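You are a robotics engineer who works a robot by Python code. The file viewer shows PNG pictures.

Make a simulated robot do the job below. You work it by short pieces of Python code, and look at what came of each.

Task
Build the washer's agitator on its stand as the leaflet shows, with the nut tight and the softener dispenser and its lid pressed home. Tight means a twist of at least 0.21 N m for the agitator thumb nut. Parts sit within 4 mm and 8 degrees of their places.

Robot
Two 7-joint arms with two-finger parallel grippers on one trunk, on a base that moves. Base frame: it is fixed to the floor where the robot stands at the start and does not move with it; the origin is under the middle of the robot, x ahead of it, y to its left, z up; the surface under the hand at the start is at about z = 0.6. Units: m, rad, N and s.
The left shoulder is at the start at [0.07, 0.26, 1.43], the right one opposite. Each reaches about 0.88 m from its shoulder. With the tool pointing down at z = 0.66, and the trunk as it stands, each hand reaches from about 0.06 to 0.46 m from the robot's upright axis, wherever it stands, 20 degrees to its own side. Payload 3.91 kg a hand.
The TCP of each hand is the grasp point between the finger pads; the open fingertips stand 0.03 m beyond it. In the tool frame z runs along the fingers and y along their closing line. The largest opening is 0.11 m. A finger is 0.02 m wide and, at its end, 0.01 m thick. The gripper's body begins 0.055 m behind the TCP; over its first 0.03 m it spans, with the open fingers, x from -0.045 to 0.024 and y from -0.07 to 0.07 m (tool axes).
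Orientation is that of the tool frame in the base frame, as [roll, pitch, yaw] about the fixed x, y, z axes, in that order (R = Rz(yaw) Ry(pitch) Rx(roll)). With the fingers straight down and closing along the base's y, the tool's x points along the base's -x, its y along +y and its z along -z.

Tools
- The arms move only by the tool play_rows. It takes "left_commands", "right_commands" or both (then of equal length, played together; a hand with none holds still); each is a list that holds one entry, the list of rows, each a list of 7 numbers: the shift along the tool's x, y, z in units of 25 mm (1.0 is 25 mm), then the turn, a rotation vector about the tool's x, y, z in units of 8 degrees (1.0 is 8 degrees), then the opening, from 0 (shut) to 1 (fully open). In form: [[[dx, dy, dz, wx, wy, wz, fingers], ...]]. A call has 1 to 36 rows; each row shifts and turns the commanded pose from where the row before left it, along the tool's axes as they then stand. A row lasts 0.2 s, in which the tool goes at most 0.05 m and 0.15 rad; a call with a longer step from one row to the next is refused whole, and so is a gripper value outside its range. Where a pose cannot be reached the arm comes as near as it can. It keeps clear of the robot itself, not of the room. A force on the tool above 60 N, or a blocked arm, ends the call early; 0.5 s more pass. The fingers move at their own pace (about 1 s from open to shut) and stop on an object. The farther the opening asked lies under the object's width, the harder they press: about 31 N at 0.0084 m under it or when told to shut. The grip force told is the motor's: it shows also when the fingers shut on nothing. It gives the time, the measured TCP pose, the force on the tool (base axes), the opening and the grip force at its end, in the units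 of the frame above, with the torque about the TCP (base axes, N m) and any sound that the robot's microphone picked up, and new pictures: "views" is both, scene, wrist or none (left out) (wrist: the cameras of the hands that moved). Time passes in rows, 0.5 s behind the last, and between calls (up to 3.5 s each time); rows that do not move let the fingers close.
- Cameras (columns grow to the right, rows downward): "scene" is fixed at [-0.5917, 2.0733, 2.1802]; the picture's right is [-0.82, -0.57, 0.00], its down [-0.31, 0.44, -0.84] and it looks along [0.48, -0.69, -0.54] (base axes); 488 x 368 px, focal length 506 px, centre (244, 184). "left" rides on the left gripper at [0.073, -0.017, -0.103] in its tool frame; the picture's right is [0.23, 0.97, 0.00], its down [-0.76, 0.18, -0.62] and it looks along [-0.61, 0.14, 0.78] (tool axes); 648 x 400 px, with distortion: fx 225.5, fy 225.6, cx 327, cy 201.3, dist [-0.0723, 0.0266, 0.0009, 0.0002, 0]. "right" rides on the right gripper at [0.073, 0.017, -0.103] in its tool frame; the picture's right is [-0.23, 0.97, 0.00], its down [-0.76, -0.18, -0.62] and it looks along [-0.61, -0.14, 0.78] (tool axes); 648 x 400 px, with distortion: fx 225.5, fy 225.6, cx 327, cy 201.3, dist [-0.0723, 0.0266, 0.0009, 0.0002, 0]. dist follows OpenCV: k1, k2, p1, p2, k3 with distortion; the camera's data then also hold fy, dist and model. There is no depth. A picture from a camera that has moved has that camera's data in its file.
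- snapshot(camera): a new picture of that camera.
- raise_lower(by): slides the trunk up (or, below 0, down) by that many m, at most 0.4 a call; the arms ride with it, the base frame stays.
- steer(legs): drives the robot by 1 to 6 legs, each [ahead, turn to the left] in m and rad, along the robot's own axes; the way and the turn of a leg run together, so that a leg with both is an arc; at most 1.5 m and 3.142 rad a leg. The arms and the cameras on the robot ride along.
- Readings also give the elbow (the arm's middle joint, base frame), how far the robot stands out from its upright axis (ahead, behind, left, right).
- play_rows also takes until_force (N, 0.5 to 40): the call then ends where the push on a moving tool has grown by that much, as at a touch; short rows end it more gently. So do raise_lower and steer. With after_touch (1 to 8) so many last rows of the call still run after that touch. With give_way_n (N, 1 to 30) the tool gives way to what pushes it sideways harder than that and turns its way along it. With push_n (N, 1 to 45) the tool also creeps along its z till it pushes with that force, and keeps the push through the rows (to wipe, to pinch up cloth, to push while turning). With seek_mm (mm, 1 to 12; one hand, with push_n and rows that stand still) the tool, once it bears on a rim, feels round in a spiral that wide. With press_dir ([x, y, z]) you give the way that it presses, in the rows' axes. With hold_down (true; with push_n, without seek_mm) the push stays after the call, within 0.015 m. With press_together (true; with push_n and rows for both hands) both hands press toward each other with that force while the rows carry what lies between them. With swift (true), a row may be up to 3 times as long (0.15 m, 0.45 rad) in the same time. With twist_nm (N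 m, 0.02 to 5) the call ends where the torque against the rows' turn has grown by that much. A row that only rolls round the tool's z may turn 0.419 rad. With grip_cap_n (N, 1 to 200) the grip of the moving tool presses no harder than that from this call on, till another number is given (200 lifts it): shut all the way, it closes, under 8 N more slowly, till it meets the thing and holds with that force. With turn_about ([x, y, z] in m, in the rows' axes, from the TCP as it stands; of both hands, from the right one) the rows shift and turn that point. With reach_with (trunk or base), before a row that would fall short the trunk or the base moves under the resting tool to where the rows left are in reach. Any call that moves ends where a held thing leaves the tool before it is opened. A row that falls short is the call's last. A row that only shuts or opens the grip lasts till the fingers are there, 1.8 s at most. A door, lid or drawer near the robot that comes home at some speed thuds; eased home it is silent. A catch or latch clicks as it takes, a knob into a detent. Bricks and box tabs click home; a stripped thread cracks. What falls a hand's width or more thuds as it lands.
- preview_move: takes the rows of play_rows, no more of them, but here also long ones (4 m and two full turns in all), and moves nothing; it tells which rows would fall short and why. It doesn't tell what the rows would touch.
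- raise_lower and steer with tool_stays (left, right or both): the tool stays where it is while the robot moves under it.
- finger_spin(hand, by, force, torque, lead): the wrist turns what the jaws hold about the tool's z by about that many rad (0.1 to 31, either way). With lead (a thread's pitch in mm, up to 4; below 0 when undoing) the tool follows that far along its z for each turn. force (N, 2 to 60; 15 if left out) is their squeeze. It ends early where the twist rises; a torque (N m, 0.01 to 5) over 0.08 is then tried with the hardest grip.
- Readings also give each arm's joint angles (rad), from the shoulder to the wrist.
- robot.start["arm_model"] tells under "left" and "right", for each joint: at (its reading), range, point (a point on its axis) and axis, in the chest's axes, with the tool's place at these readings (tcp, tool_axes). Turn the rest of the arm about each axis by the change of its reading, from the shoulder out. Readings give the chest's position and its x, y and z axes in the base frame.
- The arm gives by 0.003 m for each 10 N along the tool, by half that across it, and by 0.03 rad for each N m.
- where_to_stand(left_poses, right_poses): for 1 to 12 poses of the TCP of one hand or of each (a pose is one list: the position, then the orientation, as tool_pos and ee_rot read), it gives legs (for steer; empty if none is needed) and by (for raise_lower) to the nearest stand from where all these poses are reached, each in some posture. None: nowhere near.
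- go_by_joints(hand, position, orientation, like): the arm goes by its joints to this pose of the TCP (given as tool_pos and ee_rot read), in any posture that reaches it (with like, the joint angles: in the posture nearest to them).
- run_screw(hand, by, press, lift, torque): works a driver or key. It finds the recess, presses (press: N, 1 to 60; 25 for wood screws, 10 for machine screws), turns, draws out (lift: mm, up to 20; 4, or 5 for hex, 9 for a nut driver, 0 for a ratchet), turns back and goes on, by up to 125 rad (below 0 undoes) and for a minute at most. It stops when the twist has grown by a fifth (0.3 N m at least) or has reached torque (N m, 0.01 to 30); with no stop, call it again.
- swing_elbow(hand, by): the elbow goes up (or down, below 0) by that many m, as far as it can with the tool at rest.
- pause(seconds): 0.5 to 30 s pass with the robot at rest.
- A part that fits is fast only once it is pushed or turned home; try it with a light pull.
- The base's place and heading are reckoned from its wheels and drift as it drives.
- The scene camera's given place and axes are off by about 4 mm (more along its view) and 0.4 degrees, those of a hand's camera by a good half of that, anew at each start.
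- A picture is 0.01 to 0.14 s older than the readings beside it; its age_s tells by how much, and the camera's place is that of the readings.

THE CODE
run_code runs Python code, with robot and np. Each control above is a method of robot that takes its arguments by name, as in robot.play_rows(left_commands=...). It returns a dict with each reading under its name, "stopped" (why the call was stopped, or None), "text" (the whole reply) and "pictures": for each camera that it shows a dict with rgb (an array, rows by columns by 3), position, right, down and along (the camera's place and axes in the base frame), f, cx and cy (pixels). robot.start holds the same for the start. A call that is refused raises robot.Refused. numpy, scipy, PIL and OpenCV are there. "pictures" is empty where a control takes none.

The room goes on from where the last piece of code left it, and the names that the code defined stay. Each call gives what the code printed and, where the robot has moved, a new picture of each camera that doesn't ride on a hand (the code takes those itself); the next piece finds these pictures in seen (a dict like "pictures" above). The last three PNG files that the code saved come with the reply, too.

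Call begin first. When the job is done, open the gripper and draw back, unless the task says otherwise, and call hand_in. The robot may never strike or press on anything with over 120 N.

Request:
begin()

```text
The code runs in /workdir/runs/start0.
time_s: 0.0
left_tool_pos: [0.5061, 0.2884, 0.8848]
left_ee_rot: [3.141, 0.0, 3.14]
left_ft_force: [0.0, -0.2, -0.4]
left_torque: [0.0, -0.01, 0.0]
left_grip_width: 0.11
left_finger_force: 0.1
left_joint angles: [0.255, 0.016, 0.065, 1.429, -0.007, -1.684, -0.059]
left_elbow: [0.1962, 0.2687, 1.0724]
right_tool_pos: [0.5703, -0.2739, 0.9572]
right_ee_rot: [3.141, 0.001, 3.141]
right_ft_force: [-1.1, -0.5, 0.1]
right_torque: [-0.01, -0.02, 0.0]
right_grip_width: 0.1102
right_finger_force: 0.0
right_joint angles: [0.461, -0.016, 0.14, 1.347, -0.321, -1.815, 0.194]
right_elbow: [0.2658, -0.2584, 1.1082]
trunk travel left (down, up): [-0.94, 0.0]
robot x, y, heading: [0.0037, -0.0001, -0.001]
stands out: [0.616, 0.284, 0.358, 0.343]
chest position: [-0.0007, 0.0002, 1.4294]
chest axes: [[1.0, 0.0, -0.0002], [0.0, 1.0, 0.0], [0.0002, 0.0, 1.0]]
at 0 s; pictures: scene
```

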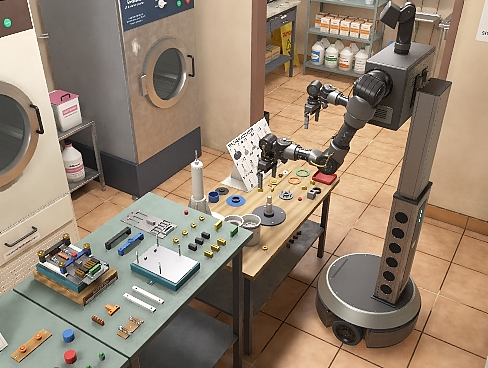

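```python
from PIL import Image
import json
print(robot.start.keys())
print(robot.start['arm_model'])
def save(p,name,s=1):
    im=Image.fromarray(np.asarray(p['rgb']).astype(np.uint8))
    if s!=1: im=im.resize((int(im.width*s),int(im.height*s)),Image.LANCZOS)
    im.save(name)
P={}
for c in ['scene','left','right']:
    r=robot.snapshot(camera=c)
    p=r['pictures'][c]; P[c]=p
    print({k:v for k,v in p.items() if k!='rgb'})
    save(p,c+'.png',2)
```

```text
dict_keys(['stopped', 'text', 'time_s', 'left_tool_pos', 'left_ee_rot', 'left_ft_force', 'left_torque', 'left_grip_width', 'left_finger_force', 'left_joint angles', 'left_elbow', 'right_tool_pos', 'right_ee_rot', 'right_ft_force', 'right_torque', 'right_grip_width', 'right_finger_force', 'right_joint angles', 'right_elbow', 'trunk travel left (down, up)', 'robot x, y, heading', 'stands out', 'chest position', 'chest axes', 'pictures', 'arm_model'])
{'left': {'at': [0.25482, 0.01606, 0.06475, 1.42908, -0.00681, -1.68442, -0.05986], 'range': [[-1.15192, 2.96706], [-0.40143, 2.56563], [-2.56563, 2.56563], [0.03491, 2.51327], [-1.46608, 1.46608], [-2.00713, 2.00713], [-3.00197, 3.00197]], 'point': [[0.0698, 0.1878, 0.0001], [0.0698, 0.2601, 0.0001], [0.0984, 0.262, -0.1097], [0.1952, 0.2682, -0.3582], [0.4287, 0.2838, -0.3627], [0.5056, 0.2884, -0.3539], [0.5056, 0.2884, -0.4089]], 'axis': [[0.0, -1.0, 0.0], [0.9677, 0.0, 0.2523], [-0.2522, -0.0161, 0.9675], [0.0666, -0.9978, 0.0008], [-0.1133, -0.0068, 0.9935], [0.0599, -0.9982, 0.0], [-0.0002, 0.0, 1.0]], 'slides': [False, False, False, False, False, False, False], 'tcp': [0.5056, 0.2884, -0.5439], 'tool_axes': [[-1.0, 0.0, -0.0002], [0.0, 1.0, 0.0], [0.0002, 0.0, -1.0]]}, 'right': {'at': [0.46147, -0.01641, 0.13998, 1.34827, -0.32132, -1.81602, 0.19391], 'range':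 [[-1.15192, 2.96706], [-0.40143, 2.56563], [-2.56563, 2.56563], [0.03491, 2.51327], [-1.46608, 1.46608], [-2.00713, 2.00713], [-3.00197, 3.00197]], 'point': [[0.0698, -0.1878, 0.0001], [0.0698, -0.2602, 0.0001], [0.1203, -0.2583, -0.1015], [0.2658, -0.2583, -0.3251], [0.4969, -0.2876, -0.3016], [0.5707, -0.2731, -0.2828], [0.5707, -0.2731, -0.3378]], 'axis': [[0.0, -1.0, 0.0], [-0.8953, 0.0, -0.4454], [0.4453, 0.0164, -0.8952], [-0.1177, -0.9901, -0.0767], [0.2384, 0.0468, -0.97], [0.1927, -0.9813, 0.0], [0.0002, 0.0, -1.0]], 'slides': [False, False, False, False, False, False, False], 'tcp': [0.5708, -0.2731, -0.4728], 'tool_axes': [[-1.0, 0.0, -0.0002], [0.0, 1.0, 0.0], [0.0002, 0.0, -1.0]]}}
{'position': array([-0.5917,  2.0733,  2.1802]), 'right': array([-0.8216, -0.5701,  0.    ]), 'down': array([-0.3071,  0.4426, -0.8425]), 'along': array([ 0.4803, -0.6921, -0.5388]), 'f': 505.5, 'cx': 244.0, 'cy': 184.0, 'age_s': 0.031}
{'position': array([0.4322, 0.272 , 0.9889]), 'right': array([-2.265e-01,  9.740e-01, -4.000e-04]), 'down': array([0.7625, 0.1776, 0.6221]), 'along': array([ 0.6061,  0.1406, -0.783 ]), 'f': 225.5, 'cx': 327.0, 'cy': 201.3, 'fy': 225.6, 'dist': array([-0.0723,  0.0266,  0.0009,  0.0002,  0.    ]), 'model': 'radial', 'age_s': 0.026}
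{'position': array([ 0.4972, -0.256 ,  1.0602]), 'right': array([ 2.278e-01,  9.737e-01, -9.000e-04]), 'down': array([ 0.7619, -0.1777,  0.6228]), 'along': array([ 0.6063, -0.1426, -0.7823]), 'f': 225.5, 'cx': 327.0, 'cy': 201.3, 'fy': 225.6, 'dist': array([-0.0723,  0.0266,  0.0009,  0.0002,  0.    ]), 'model': 'radial', 'age_s': 0.043}
at 0 s; pictures: scene.png, left.png, right.png
```

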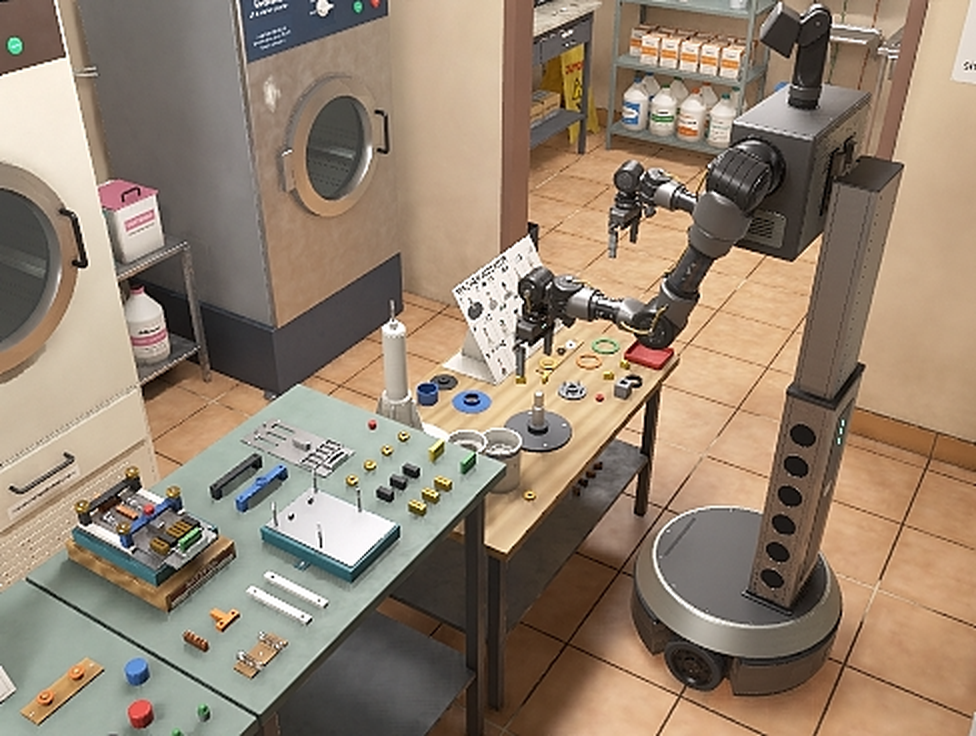

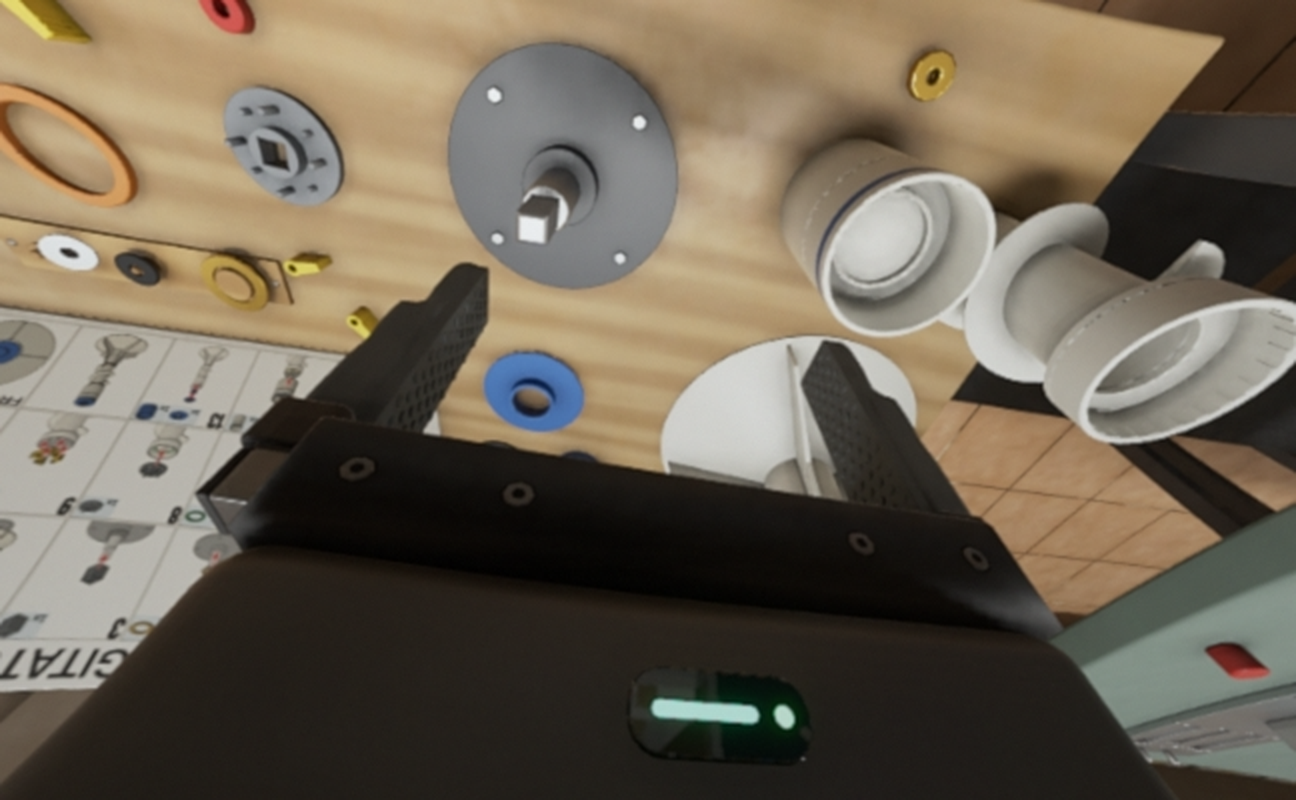

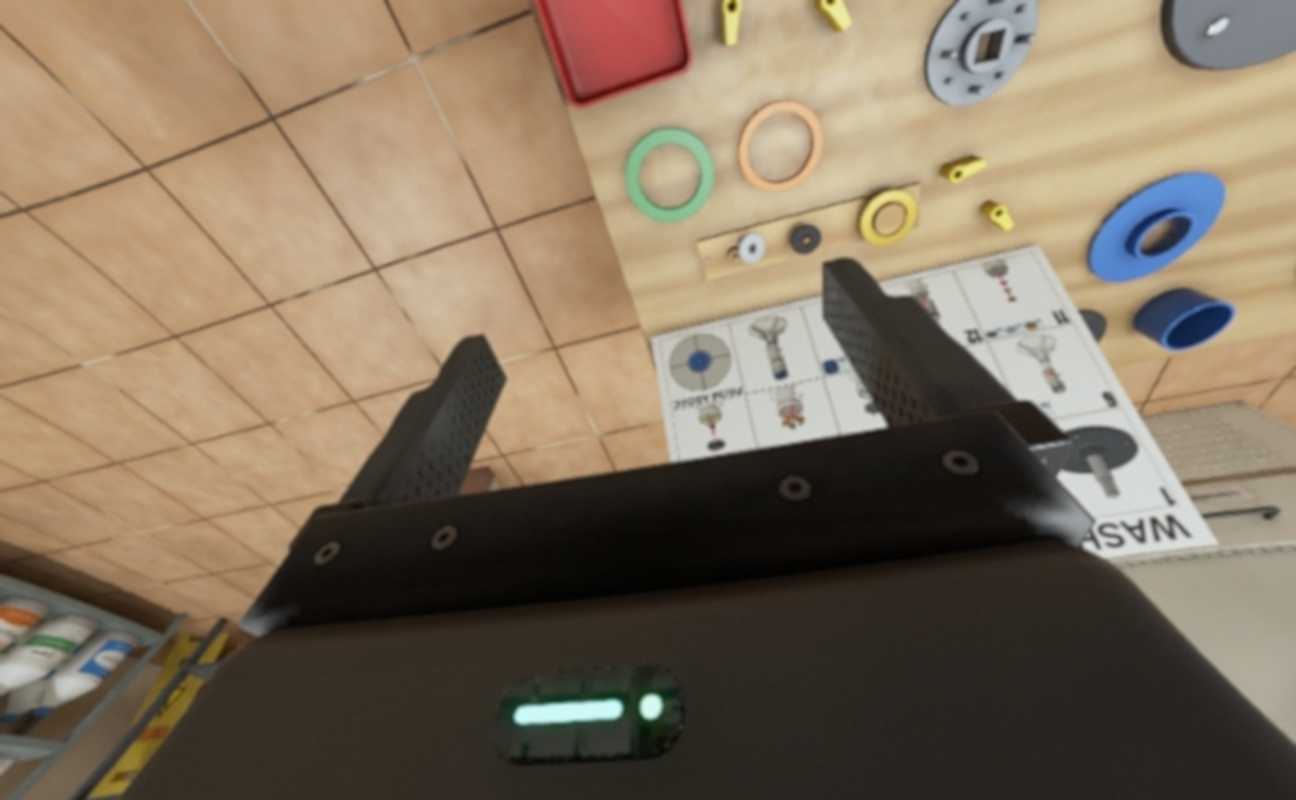

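```python
import cv2
from scipy.spatial.transform import Rotation as Rot
np.set_printoptions(precision=4,suppress=True,linewidth=160)
def Kof(p): return np.array([[p['f'],0,p['cx']],[0,p.get('fy',p['f']),p['cy']],[0,0,1.]])
def Dof(p): return np.array(p.get('dist',np.zeros(5)),float)
def Rcam(p): return np.array([p['right'],p['down'],p['along']],float)
def ray(p,u,v):
    n=cv2.undistortPointsIter(np.array([[[u,v]]],float),Kof(p),Dof(p),None,None,(3,100,1e-9))[0,0]
    d=Rcam(p).T@np.array([n[0],n[1],1.]); return np.array(p['position'],float),d/np.linalg.norm(d)
def onz(p,u,v,z):
    o,d=ray(p,u,v); return o+d*(z-o[2])/d[2]
def proj(p,X):
    X=np.atleast_2d(np.array(X,float)); c=(X-np.array(p['position']))@Rcam(p).T
    x=c[:,0]/c[:,2]; y=c[:,1]/c[:,2]; k=Dof(p); r2=x*x+y*y
    f=1+k[0]*r2+k[1]*r2*r2+k[4]*r2**3
    xd=x*f+2*k[2]*x*y+k[3]*(r2+2*x*x); yd=y*f+k[2]*(r2+2*y*y)+2*k[3]*x*y
    K=Kof(p); uv=np.stack([K[0,0]*xd+K[0,2],K[1,1]*yd+K[1,2]],1)
    uv[c[:,2]<=0.005]=-1e4
    return uv
def tri(obs):
    A=np.zeros((3,3));b=np.zeros(3);rs=[]
    for p,u,v in obs:
        o,d=ray(p,u,v); M=np.eye(3)-np.outer(d,d); A+=M;b+=M@o; rs.append((o,M))
    X=np.linalg.solve(A,b); return X,[round(float(np.linalg.norm(M@(X-o))),4) for o,M in rs]
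def warp(p,O,U,V,W,H,res):
    # image with column along U, row along V; O is top-left
    uu,vv=np.meshgrid(np.arange(int(W/res)),np.arange(int(H/res)))
    X=np.array(O)+uu.reshape(-1,1)*res*np.array(U)+vv.reshape(-1,1)*res*np.array(V)
    uv=proj(p,X).reshape(uu.shape+(2,)).astype(np.float32)
    return cv2.remap(np.asarray(p['rgb']).astype(np.uint8),uv[...,0],uv[...,1],cv2.INTER_CUBIC)
def ortho(p,x0,x1,y0,y1,z,res=0.0005,grid=0.02,name=None):
    # top view: up = +x, left = +y
    im=warp(p,[x1,y1,z],[0,-1,0],[-1,0,0],y1-y0,x1-x0,res).copy()
    if grid:
        for x in np.arange(np.ceil(x0/grid)*grid,x1,grid):
            r=int(round((x1-x)/res)); cv2.line(im,(0,r),(8,r),(255,0,0),1); cv2.putText(im,'%.3f'%x,(10,r+4),0,0.4,(255,0,0),1)
            for y in np.arange(np.ceil(y0/grid)*grid,y1,grid):
                c=int(round((y1-y)/res)); cv2.circle(im,(c,r),1,(255,0,255),-1)
        for i,y in enumerate(np.arange(np.ceil(y0/grid)*grid,y1,grid)):
            c=int(round((y1-y)/res)); cv2.line(im,(c,0),(c,8),(255,0,0),1); cv2.putText(im,'%.3f'%y,(c-20,20+12*(i%2)),0,0.4,(255,0,0),1)
    if name: Image.fromarray(im).save(name)
    return im
L,Rr,S=P['left'],P['right'],P['scene']
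# grey disc centre, blue disc, orange ring
print(tri([(L,275/2,150/2),(Rr,990/2,45/2)]))
print(tri([(L,533/2,397/2),(Rr,1165/2,234/2)]))
print(tri([(L,235/2,281/2),(Rr,889/2,217/2)]))
print(tri([(L,68/2,252/2),(Rr,751/2,248/2)]))
for u,v in [(652,337),(1037,246)]: print(onz(Rr,u/2,v/2,0.6))
print(tri([(S,452/2,290/2),(Rr,1216/2,543/2)]))
print(tri([(S,496/2,383/2),(Rr,1037/2,246/2)]))
print(tri([(S,538/2,393/2),(L,533/2,228/2)]))
```

```text
(array([0.5475, 0.0054, 0.6174]), [0.0001, 0.0001])
(array([0.7455, 0.2132, 0.6146]), [0.0015, 0.0015])
(array([ 0.6697, -0.0627,  0.6155]), [0.0002, 0.0002])
(array([ 0.6749, -0.1968,  0.6109]), [0.0014, 0.0014])
[ 0.7578 -0.3198  0.6   ]
[0.7393 0.1027 0.6   ]
(array([0.8913, 0.1095, 0.8615]), [0.0008, 0.0008])
(array([0.7433, 0.1028, 0.6036]), [0.0053, 0.0053])
(array([0.532 , 0.222 , 0.7197]), [0.0035, 0.0035])
at 0 s; pictures: none, as the robot has not moved
```

```python
ST={}
def upd(r):
    for k,v in r.items():
        if k not in('pictures','text'): ST[k]=v
    return r
upd(robot.start)
def pos(h): return np.array(ST[h+'_tool_pos'],float)
def rot(h): return Rot.from_euler('xyz',ST[h+'_ee_rot']).as_matrix()
R0=np.diag([-1.,1,-1])
def Rz(a): return Rot.from_euler('z',a,degrees=True).as_matrix()
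def Ry(a): return Rot.from_euler('y',a,degrees=True).as_matrix()
def Rx(a): return Rot.from_euler('x',a,degrees=True).as_matrix()
def RD(yaw=0,pitch=0): return Rz(yaw)@Ry(-pitch)@R0   # pitch>0: fingers lean to +x (before yaw)
GR={'left':1.0,'right':1.0}
def mkrows(p0,Ra,p1,Rb,g,step=0.03,astep=0.12,n=None):
    rv=Rot.from_matrix(Ra.T@Rb).as_rotvec(); d=np.array(p1,float)-p0
    if n is None: n=max(1,int(np.ceil(max(np.linalg.norm(d)/step,np.linalg.norm(rv)/astep)-1e-6)))
    rows=[];Rc=Ra.copy();dR=Rot.from_rotvec(rv/n).as_matrix()
    for i in range(n):
        rows.append([float(x) for x in list(Rc.T@(d/n)/0.025)+list(rv/n/np.radians(8))]+[float(g)]); Rc=Rc@dR
    return rows
def show(h,r=None):
    s='%s p=%s rpy=%s F=%s T=%s w=%.4f gf=%.1f'%(h,pos(h),np.round(Rot.from_matrix(rot(h)@R0.T).as_euler('xyz',degrees=True),1),ST[h+'_ft_force'],ST[h+'_torque'],ST[h+'_grip_width'],ST[h+'_finger_force'])
    if r is not None:
        if r.get('stopped'): s+=' STOP:'+str(r['stopped'])
        ex=[l for l in r['text'].split('\n') if not any(l.startswith(k) for k in ['left_','right_','time_s','trunk travel','robot x','stands out','chest ']) and l.strip()]
        if ex: s+=' | '+' / '.join(ex)
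    print(s)
def play(h,rows,quiet=False,**kw):
    r=None
    for i in range(0,len(rows),36):
        r=upd(robot.play_rows(**{h+'_commands':[rows[i:i+36]]},**kw))
        if r['stopped']: break
    GR[h]=rows[-1][6]
    if not quiet or r['stopped']: show(h,r)
    return r
def path(h,wps,g=None,step=0.03,astep=0.12):
    p,Rc=pos(h),rot(h); rows=[]; g=GR[h] if g is None else g
    for w in wps:
        p1=p if w[0] is None else np.array(w[0],float); R1=Rc if w[1] is None else w[1]
        rows+=mkrows(p,Rc,p1,R1,g,step,astep); p,Rc=p1,R1
    return rows
def go(h,p=None,R=None,g=None,step=0.03,astep=0.12,quiet=False,**kw):
    return play(h,path(h,[(p,R)],g,step,astep),quiet,**kw)
def prev(h,wps):
    rows=path(h,wps,None,0.3,0.8)
    r=robot.preview_move(**{h+'_commands':[rows]}); print(r['text']); return r
def snap(c,name=None,s=2):
    r=upd(robot.snapshot(camera=c)); p=r['pictures'][c]
    if name: P[name]=p; save(p,name+'.png',s)
    return p
r=upd(robot.raise_lower(by=-0.2,tool_stays='both')); print(r['text'])
prev('right',[([0.70,-0.105,0.88],RD(0,45))])
```

```text
time_s: 0.5
left_tool_pos: [0.5062, 0.2884, 0.8849]
left_ee_rot: [3.141, 0.0, 3.14]
left_ft_force: [0.6, 0.7, 0.6]
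left_torque: [0.02, 0.02, 0.0]
left_grip_width: 0.11
left_finger_force: 0.1
left_joint angles: [0.255, 0.016, 0.065, 1.429, -0.007, -1.684, -0.059]
left_elbow: [0.1962, 0.2687, 1.0724]
right_tool_pos: [0.5702, -0.2738, 0.9571]
right_ee_rot: [3.141, 0.001, 3.141]
right_ft_force: [-0.8, -0.5, 0.3]
right_torque: [0.03, -0.02, 0.0]
right_grip_width: 0.1102
right_finger_force: 0.2
right_joint angles: [0.461, -0.016, 0.14, 1.347, -0.321, -1.815, 0.194]
right_elbow: [0.2658, -0.2584, 1.1082]
right hand out of reach, approached as far as the arm can: row 1
trunk travel left (down, up): [-0.938, 0.002]
robot x, y, heading: [0.0037, -0.0001, -0.001]
stands out: [0.616, 0.284, 0.358, 0.343]
chest position: [-0.0007, 0.0002, 1.4294]
chest axes: [[1.0, 0.0, -0.0002], [0.0, 1.0, 0.0], [0.0002, 0.0, 1.0]]
every row is in reach
at 1 s; pictures: scene
```

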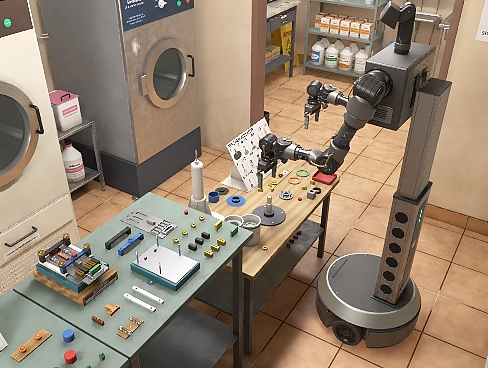

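```python
r=go('right',[0.70,-0.105,0.88],RD(0,45))
p=snap('right','lf0')
O=np.array([0.8913,0.1095,0.8615]);U=np.array([0.7578-0.7393,-0.3198-0.1027,0]);U/=np.linalg.norm(U)
V=np.array([0.7393,0.1027,0.6])-O; V-=U*(V@U); print(np.linalg.norm(V)); V/=np.linalg.norm(V)
LO,LU,LV=O,U,V
Image.fromarray(warp(p,O-0.02*U-0.02*V,U,V,0.46,0.34,0.0004)).save('w.png')
```

```text
right p=[ 0.7045 -0.104   0.8798] rpy=[  0.2 -44.7  -0. ] F=[-0.8, 0.5, 0.2] T=[0.0, 0.0, 0.0] w=0.1102 gf=0.1 | right joints allow a turn about the tool's z of: [0.873, -5.76]
0.3025433344079515
at 3 s; pictures: scene, lf0.png, w.png
```

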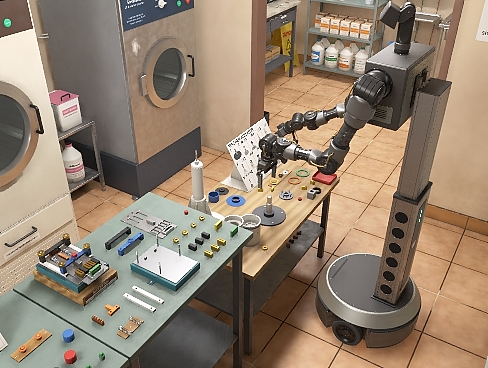

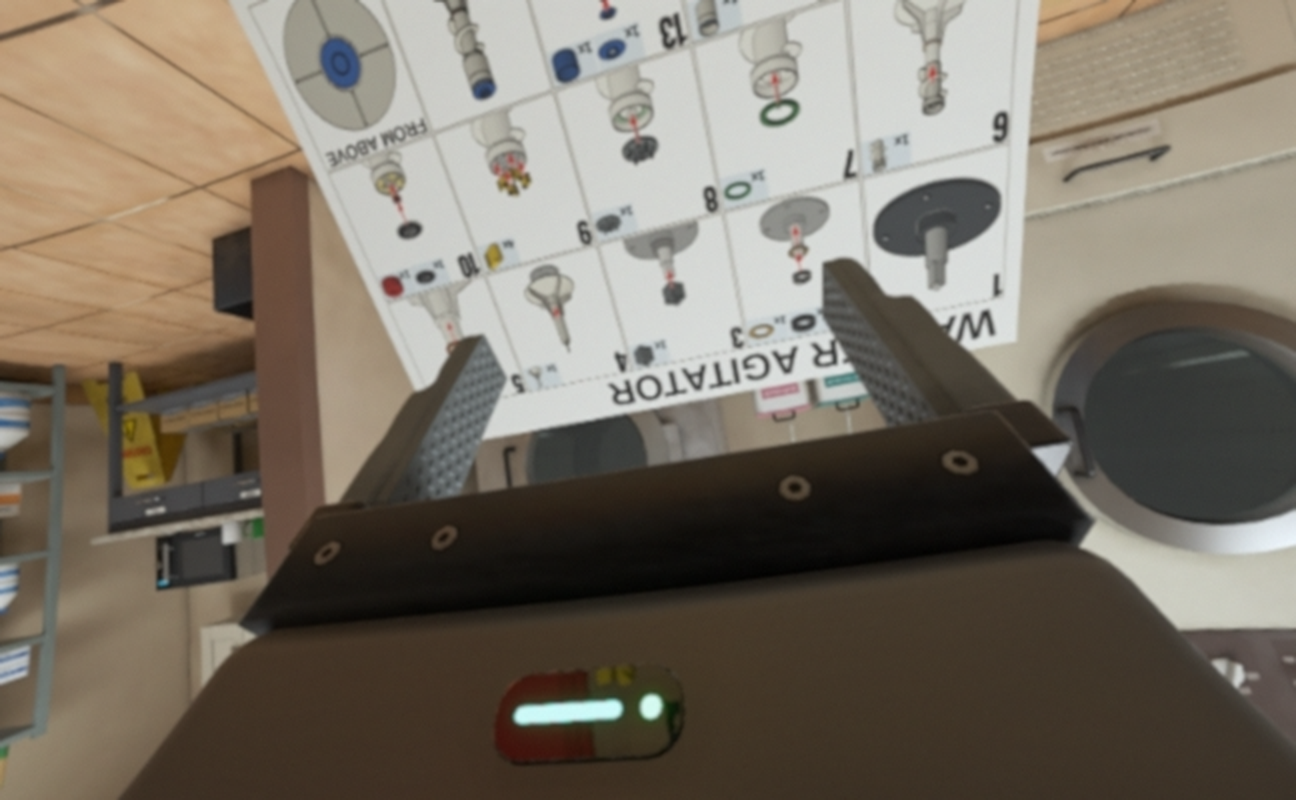

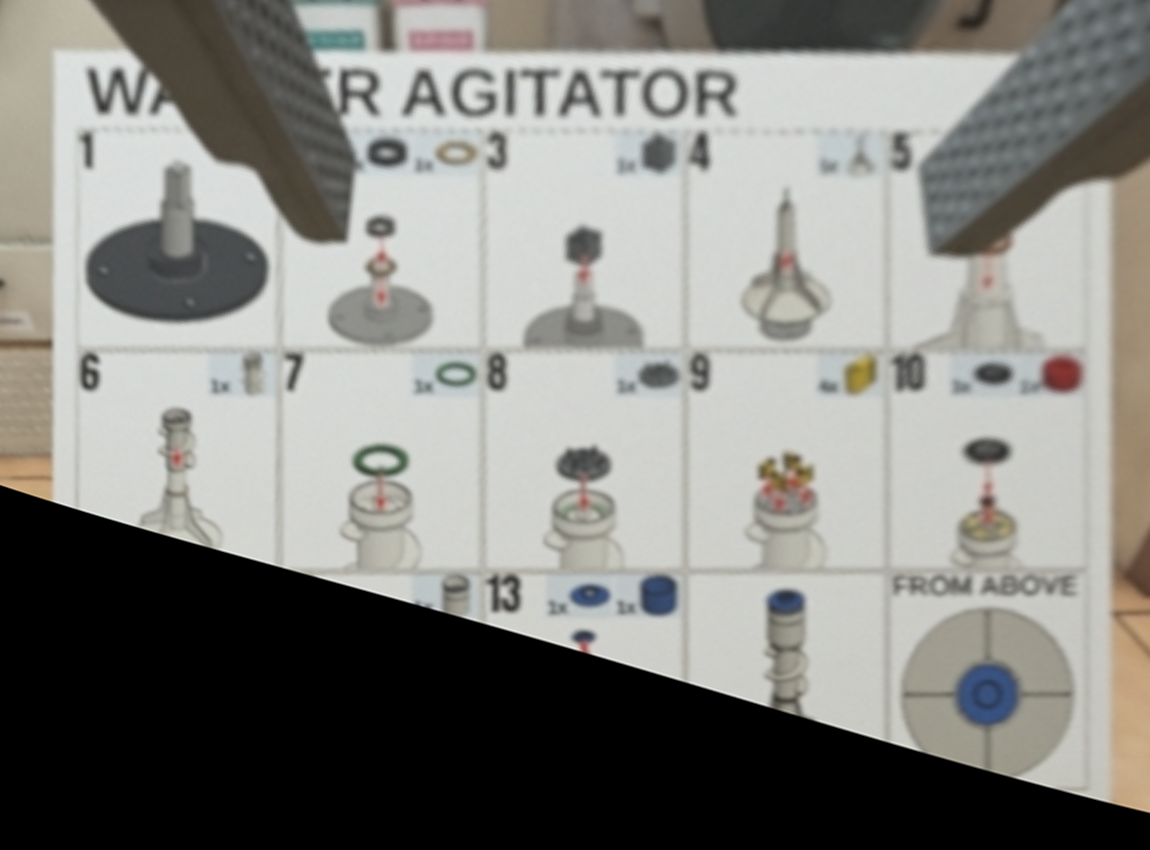

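```python
LN=np.cross(LV,LU); print(LN)
r=upd(robot.raise_lower(by=-0.15,tool_stays='both')); print(r['text'])
def leafpose(u,v,gap=0.03,pitch=58):
    # camera looks at leaflet point (u,v) about 12 deg off tool z
    R=RD(2.5,pitch); X=LO+u*LU+v*LV
    d=R@np.array([-0.2,-0.04,1.]); 
    # choose distance so fingertips are gap from plane
    off=R@(np.array([0,0,0.03])-np.array([0.073,0.017,-0.103]))
    t=(gap-off@LN)/(-(d@LN)); C=X-d*t
    return C-R@np.array([0.073,0.017,-0.103]),R
for u,v in [(0.13,0.075),(0.3,0.075),(0.3,0.16),(0.13,0.16),(0.13,0.245),(0.3,0.245)]:
    print(leafpose(u,v)[0]); prev('right',[leafpose(u,v)])
```

```text
[-0.8635 -0.0378  0.5029]
time_s: 3.6
left_tool_pos: [0.5064, 0.2888, 0.8852]
left_ee_rot: [3.141, 0.0, 3.14]
left_ft_force: [-0.7, -0.4, -0.3]
left_torque: [0.01, 0.01, -0.01]
left_grip_width: 0.11
left_finger_force: 0.1
left_joint angles: [0.258, 0.016, 0.07, 1.497, -0.017, -1.758, -0.052]
left_elbow: [0.1969, 0.2683, 1.0502]
left hand out of reach, approached as far as the arm can: row 1
right_tool_pos: [0.7042, -0.1038, 0.8803]
right_ee_rot: [3.138, 0.78, -3.141]
right_ft_force: [-0.3, 0.2, -0.1]
right_torque: [0.03, -0.01, 0.0]
right_grip_width: 0.1102
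right_finger_force: 0.1
right_joint angles: [0.574, -0.051, -0.607, 0.838, 0.202, -0.684, 0.463]
right_elbow: [0.2961, -0.2226, 1.1044]
trunk travel left (down, up): [-0.916, 0.024]
robot x, y, heading: [0.0037, -0.0001, -0.001]
stands out: [0.731, 0.284, 0.359, 0.324]
chest position: [0.0006, 0.0004, 1.407]
chest axes: [[1.0, 0.0, -0.0002], [0.0, 1.0, -0.0003], [0.0002, 0.0003, 1.0]]
[ 0.8291 -0.0338  0.8632]
right hand would fall short: row 1 (row 1: the arm is stretched; short by 0.097 m and 0.157 rad; the last pose is in reach with the trunk moved by -0.2 m; with reach_with the robot looks for a place from which the rows are in reach)
[ 0.8365 -0.2036  0.8632]
right hand would fall short: row 1 (row 1: the arm is stretched; short by 0.093 m and 0.14 rad; the last pose is in reach with the trunk moved by -0.25 m; with reach_with the robot looks for a place from which the rows are in reach)
[ 0.7938 -0.2055  0.7897]
right hand would fall short: row 1 (row 1: the arm is stretched; short by 0.1 m and 0.14 rad; the last pose is in reach with the trunk moved by -0.25 m; with reach_with the robot looks for a place from which the rows are in reach)
[ 0.7864 -0.0357  0.7897]
right hand would fall short: row 1 (row 1: the arm is stretched; short by 0.099 m and 0.175 rad; the last pose is in reach with the trunk moved by -0.3 m; with reach_with the robot looks for a place from which the rows are in reach)
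[ 0.7437 -0.0375  0.7163]
right hand would fall short: row 1 (row 1: the arm is stretched; short by 0.135 m and 0.175 rad; the last pose is in reach with the trunk moved by -0.3 m; with reach_with the robot looks for a place from which the rows are in reach)
[ 0.7511 -0.2074  0.7163]
right hand would fall short: row 1 (row 1: the arm is stretched; short by 0.133 m and 0.157 rad; the last pose is in reach with the trunk moved by -0.25 m; with reach_with the robot looks for a place from which the rows are in reach)
at 4 s; pictures: scene
```

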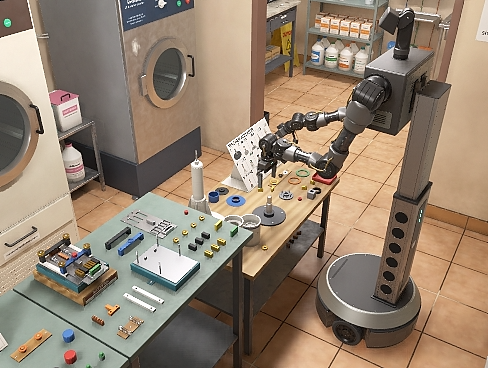

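```python
prev('left',[([0.55,0.33,1.12],RD(0,25))])
r=go('left',[0.55,0.33,1.12],RD(0,25))
p=snap('left','sv0')
```

```text
left hand would fall short: row 1 (row 1: the arm would meet the robot's body; short by 0.206 m and 0.367 rad; another posture of the arm reaches the last pose; with reach_with the robot looks for a place from which the rows are in reach)
left p=[0.5106 0.2943 0.9214] rpy=[ 0.  -3.9 -0. ] F=[0.4, -0.1, 1.7] T=[-0.01, 0.0, -0.02] w=0.1100 gf=0.0 | left hand out of reach, approached as far as the arm can: row 2 (row 2: the arm would meet the robot's body; short by 0.017 m and 0.035 rad) / left joints allow a turn about the tool's z of: [0.0, -3.84]
at 5 s; pictures: scene, sv0.png
```

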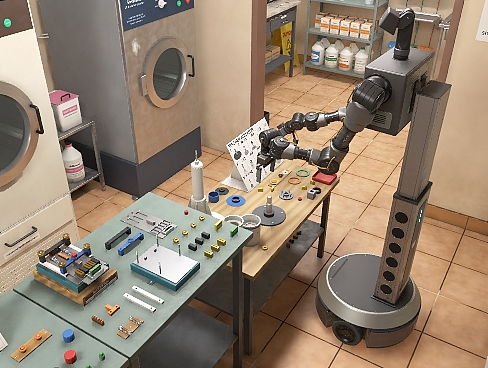

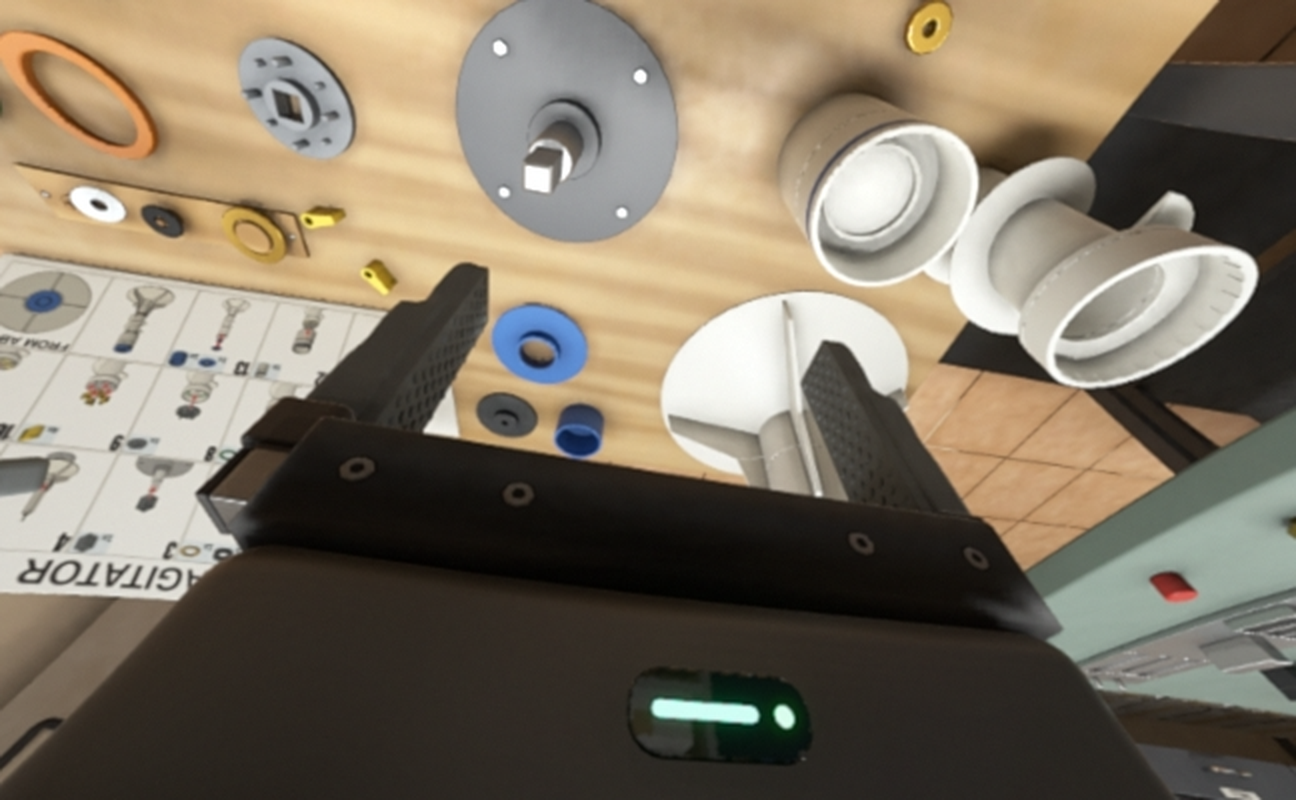

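```python
def check(h,rows):
    r=robot.preview_move(**{h+'_commands':[rows[:36]]})
    return ('every row is in reach' in r['text']),r['text']
def gow(h,wps,g=None,step=0.03,astep=0.12,quiet=False,force=False,**kw):
    rows=path(h,wps,g,step,astep)
    if not force:
        ok,t=check(h,rows if len(rows)<=36 else path(h,wps,g,0.1,0.4))
        if not ok: raise RuntimeError(t)
    return play(h,rows,quiet,**kw)
def go(h,p=None,R=None,g=None,**kw): return gow(h,[(p,R)],g,**kw)
gow('left',[([0.51,0.29,0.95],RD(0,35)),([0.55,0.31,1.12],RD(0,50))])
p=snap('left','sv1')
print(ST['left_joint angles'])
r=upd(robot.raise_lower(by=-0.25,tool_stays='both')); print(r['text'])
```

```text
left p=[0.5531 0.3116 1.1206] rpy=[ -0.1 -49.6   0.2] F=[-0.2, -0.2, 0.5] T=[0.01, -0.02, 0.01] w=0.1100 gf=0.1 | left joints allow a turn about the tool's z of: [5.236, -0.873]
[0.581, 0.724, -0.428, 2.145, -1.471, -1.087, 2.155]
time_s: 13.2
left_tool_pos: [0.5549, 0.3113, 1.1216]
left_ee_rot: [-3.139, 0.866, -3.138]
left_ft_force: [1.1, 0.0, 0.4]
left_torque: [0.0, -0.01, -0.02]
left_grip_width: 0.11
left_finger_force: 0.0
left_joint angles: [2.072, 0.901, -1.606, 2.25, -1.457, -0.379, 2.904]
left_elbow: [0.2965, 0.5387, 1.2812]
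right_tool_pos: [0.7033, -0.1037, 0.8796]
right_ee_rot: [3.138, 0.782, 3.141]
right_ft_force: [0.0, 0.1, 0.5]
right_torque: [0.02, -0.05, -0.01]
right_grip_width: 0.1102
right_finger_force: 0.1
right_joint angles: [0.688, 0.023, -0.553, 1.527, 0.195, -1.431, 0.36]
right_elbow: [0.3317, -0.2557, 0.885]
trunk travel left (down, up): [-0.666, 0.274]
robot x, y, heading: [0.0037, -0.0001, -0.001]
stands out: [0.731, 0.284, 0.604, 0.328]
chest position: [0.0001, -0.0003, 1.1572]
chest axes: [[1.0, 0.0, -0.0002], [0.0, 1.0, 0.0], [0.0002, 0.0, 1.0]]
at 13 s; pictures: scene, sv1.png
```

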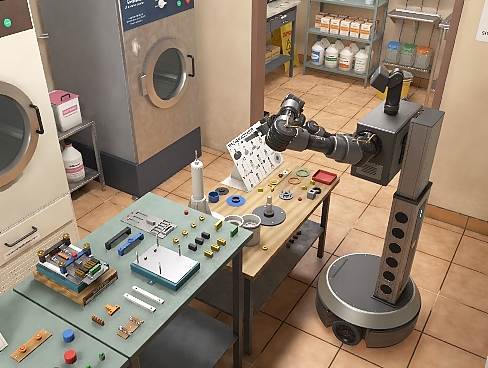

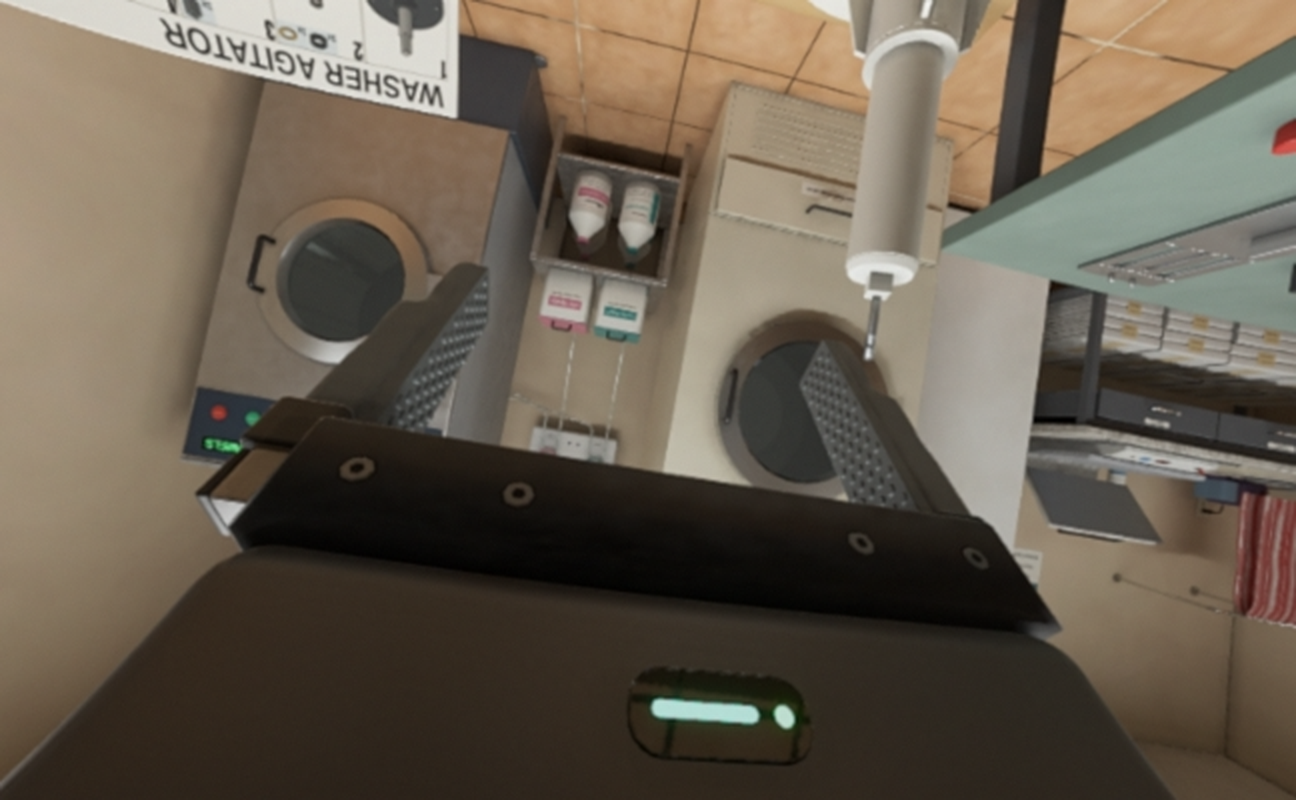

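```python
def leafshot(u,v,name,w=0.26,h=0.12):
    go('right',*leafpose(u,v))
    p=snap('right'); P[name]=p
    Image.fromarray(warp(p,LO+(u-w/2)*LU+(v-0.075)*LV,LU,LV,w,h,0.0002)).save(name+'.png')
leafshot(0.13,0.095,'l1'); leafshot(0.31,0.095,'l2'); leafshot(0.31,0.175,'l3')
```

```text
right p=[ 0.8181 -0.0346  0.8447] rpy=[ -0.2 -58.3   2.8] F=[0.6, 0.0, 0.5] T=[-0.01, -0.01, 0.01] w=0.1102 gf=0.1 | right joints allow a turn about the tool's z of: [0.873, -5.76]
right p=[ 0.8246 -0.2134  0.8477] rpy=[ -0.7 -57.8   2.8] F=[-0.7, -0.3, -0.6] T=[0.0, 0.01, -0.01] w=0.1102 gf=0.0 | right joints allow a turn about the tool's z of: [1.92, -5.585]
right p=[ 0.7882 -0.2173  0.7765] rpy=[  0.5 -57.8   2.2] F=[0.7, 0.6, 0.4] T=[0.01, -0.01, 0.02] w=0.1102 gf=0.0 | right joints allow a turn about the tool's z of: [1.745, -5.585]
at 18 s; pictures: scene, l1.png, l2.png, l3.png
```

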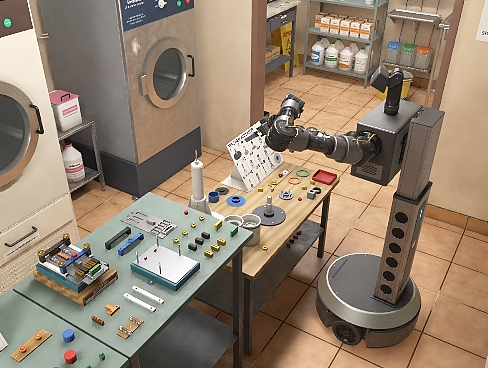

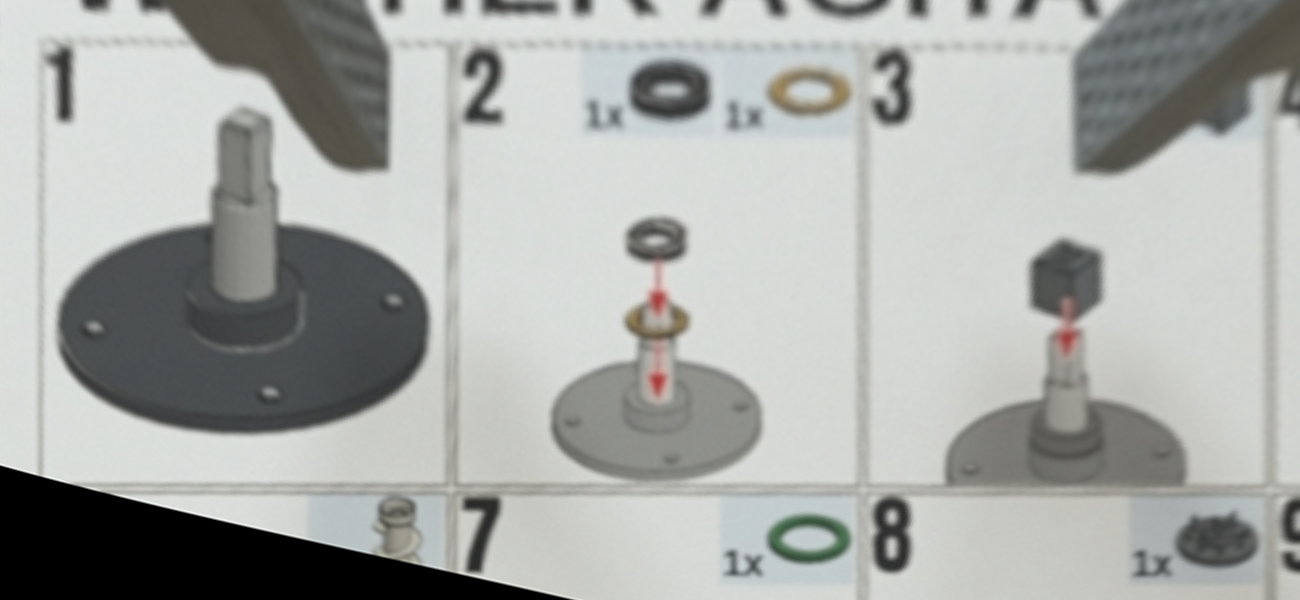

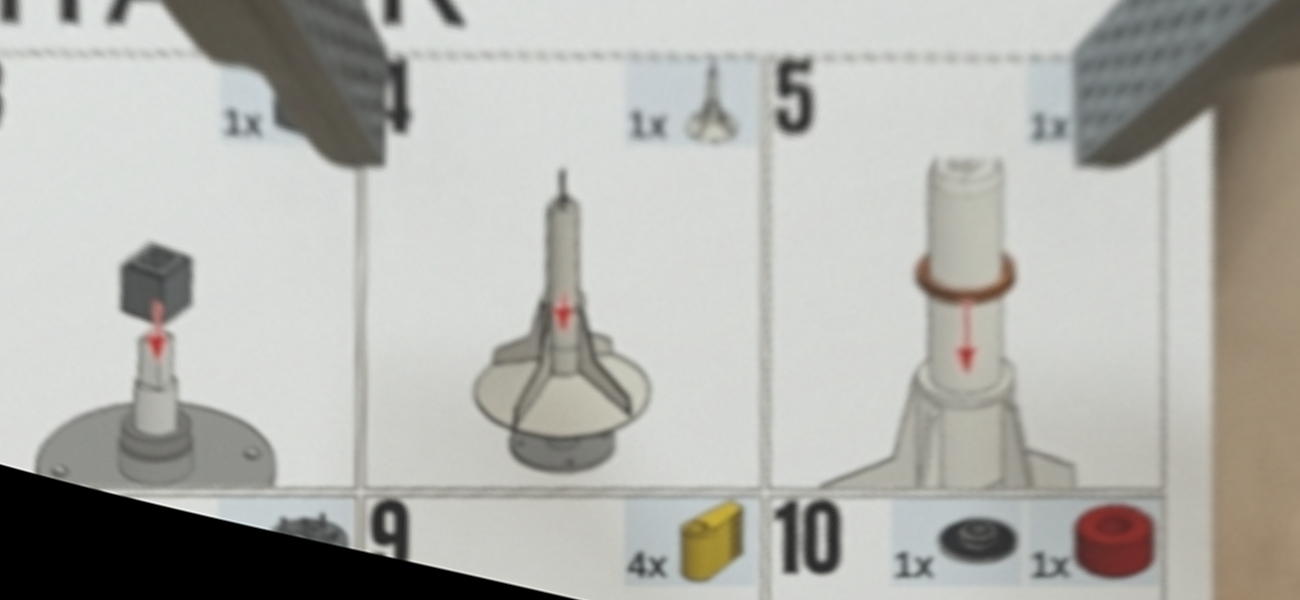

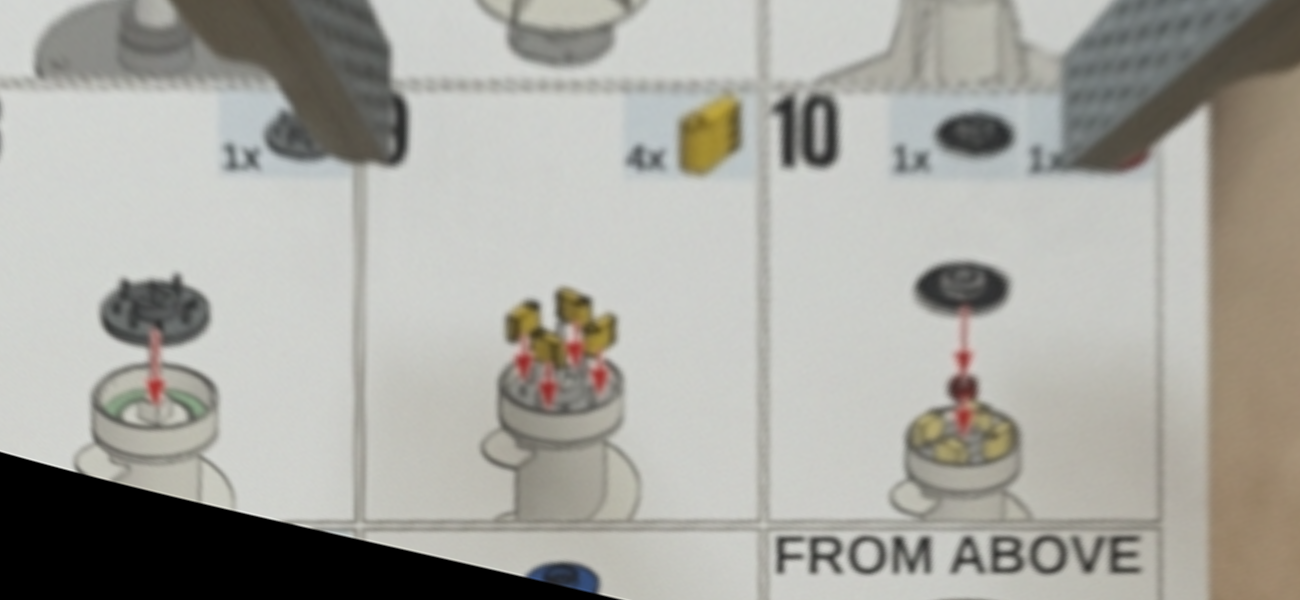

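```python
leafshot(0.12,0.18,'l4'); leafshot(0.11,0.25,'l5'); leafshot(0.28,0.25,'l6')
```

```text
right p=[ 0.7764 -0.0272  0.7729] rpy=[ -0.1 -58.2   2.9] F=[0.2, 0.4, 0.7] T=[0.0, -0.02, 0.01] w=0.1102 gf=0.1 | right joints allow a turn about the tool's z of: [0.524, -5.76]
right p=[ 0.7397 -0.0163  0.7098] rpy=[ -0.2 -58.3   2.4] F=[0.8, 0.0, 0.3] T=[0.02, 0.0, 0.02] w=0.1102 gf=0.1 | right joints allow a turn about the tool's z of: [0.349, -5.76]
right p=[ 0.7471 -0.1869  0.7127] rpy=[  0.6 -57.9   1.8] F=[0.2, -0.8, -0.4] T=[0.0, 0.0, 0.0] w=0.1102 gf=0.0 | right joints allow a turn about the tool's z of: [1.571, -5.585]
at 22 s; pictures: scene, l4.png, l5.png, l6.png
```

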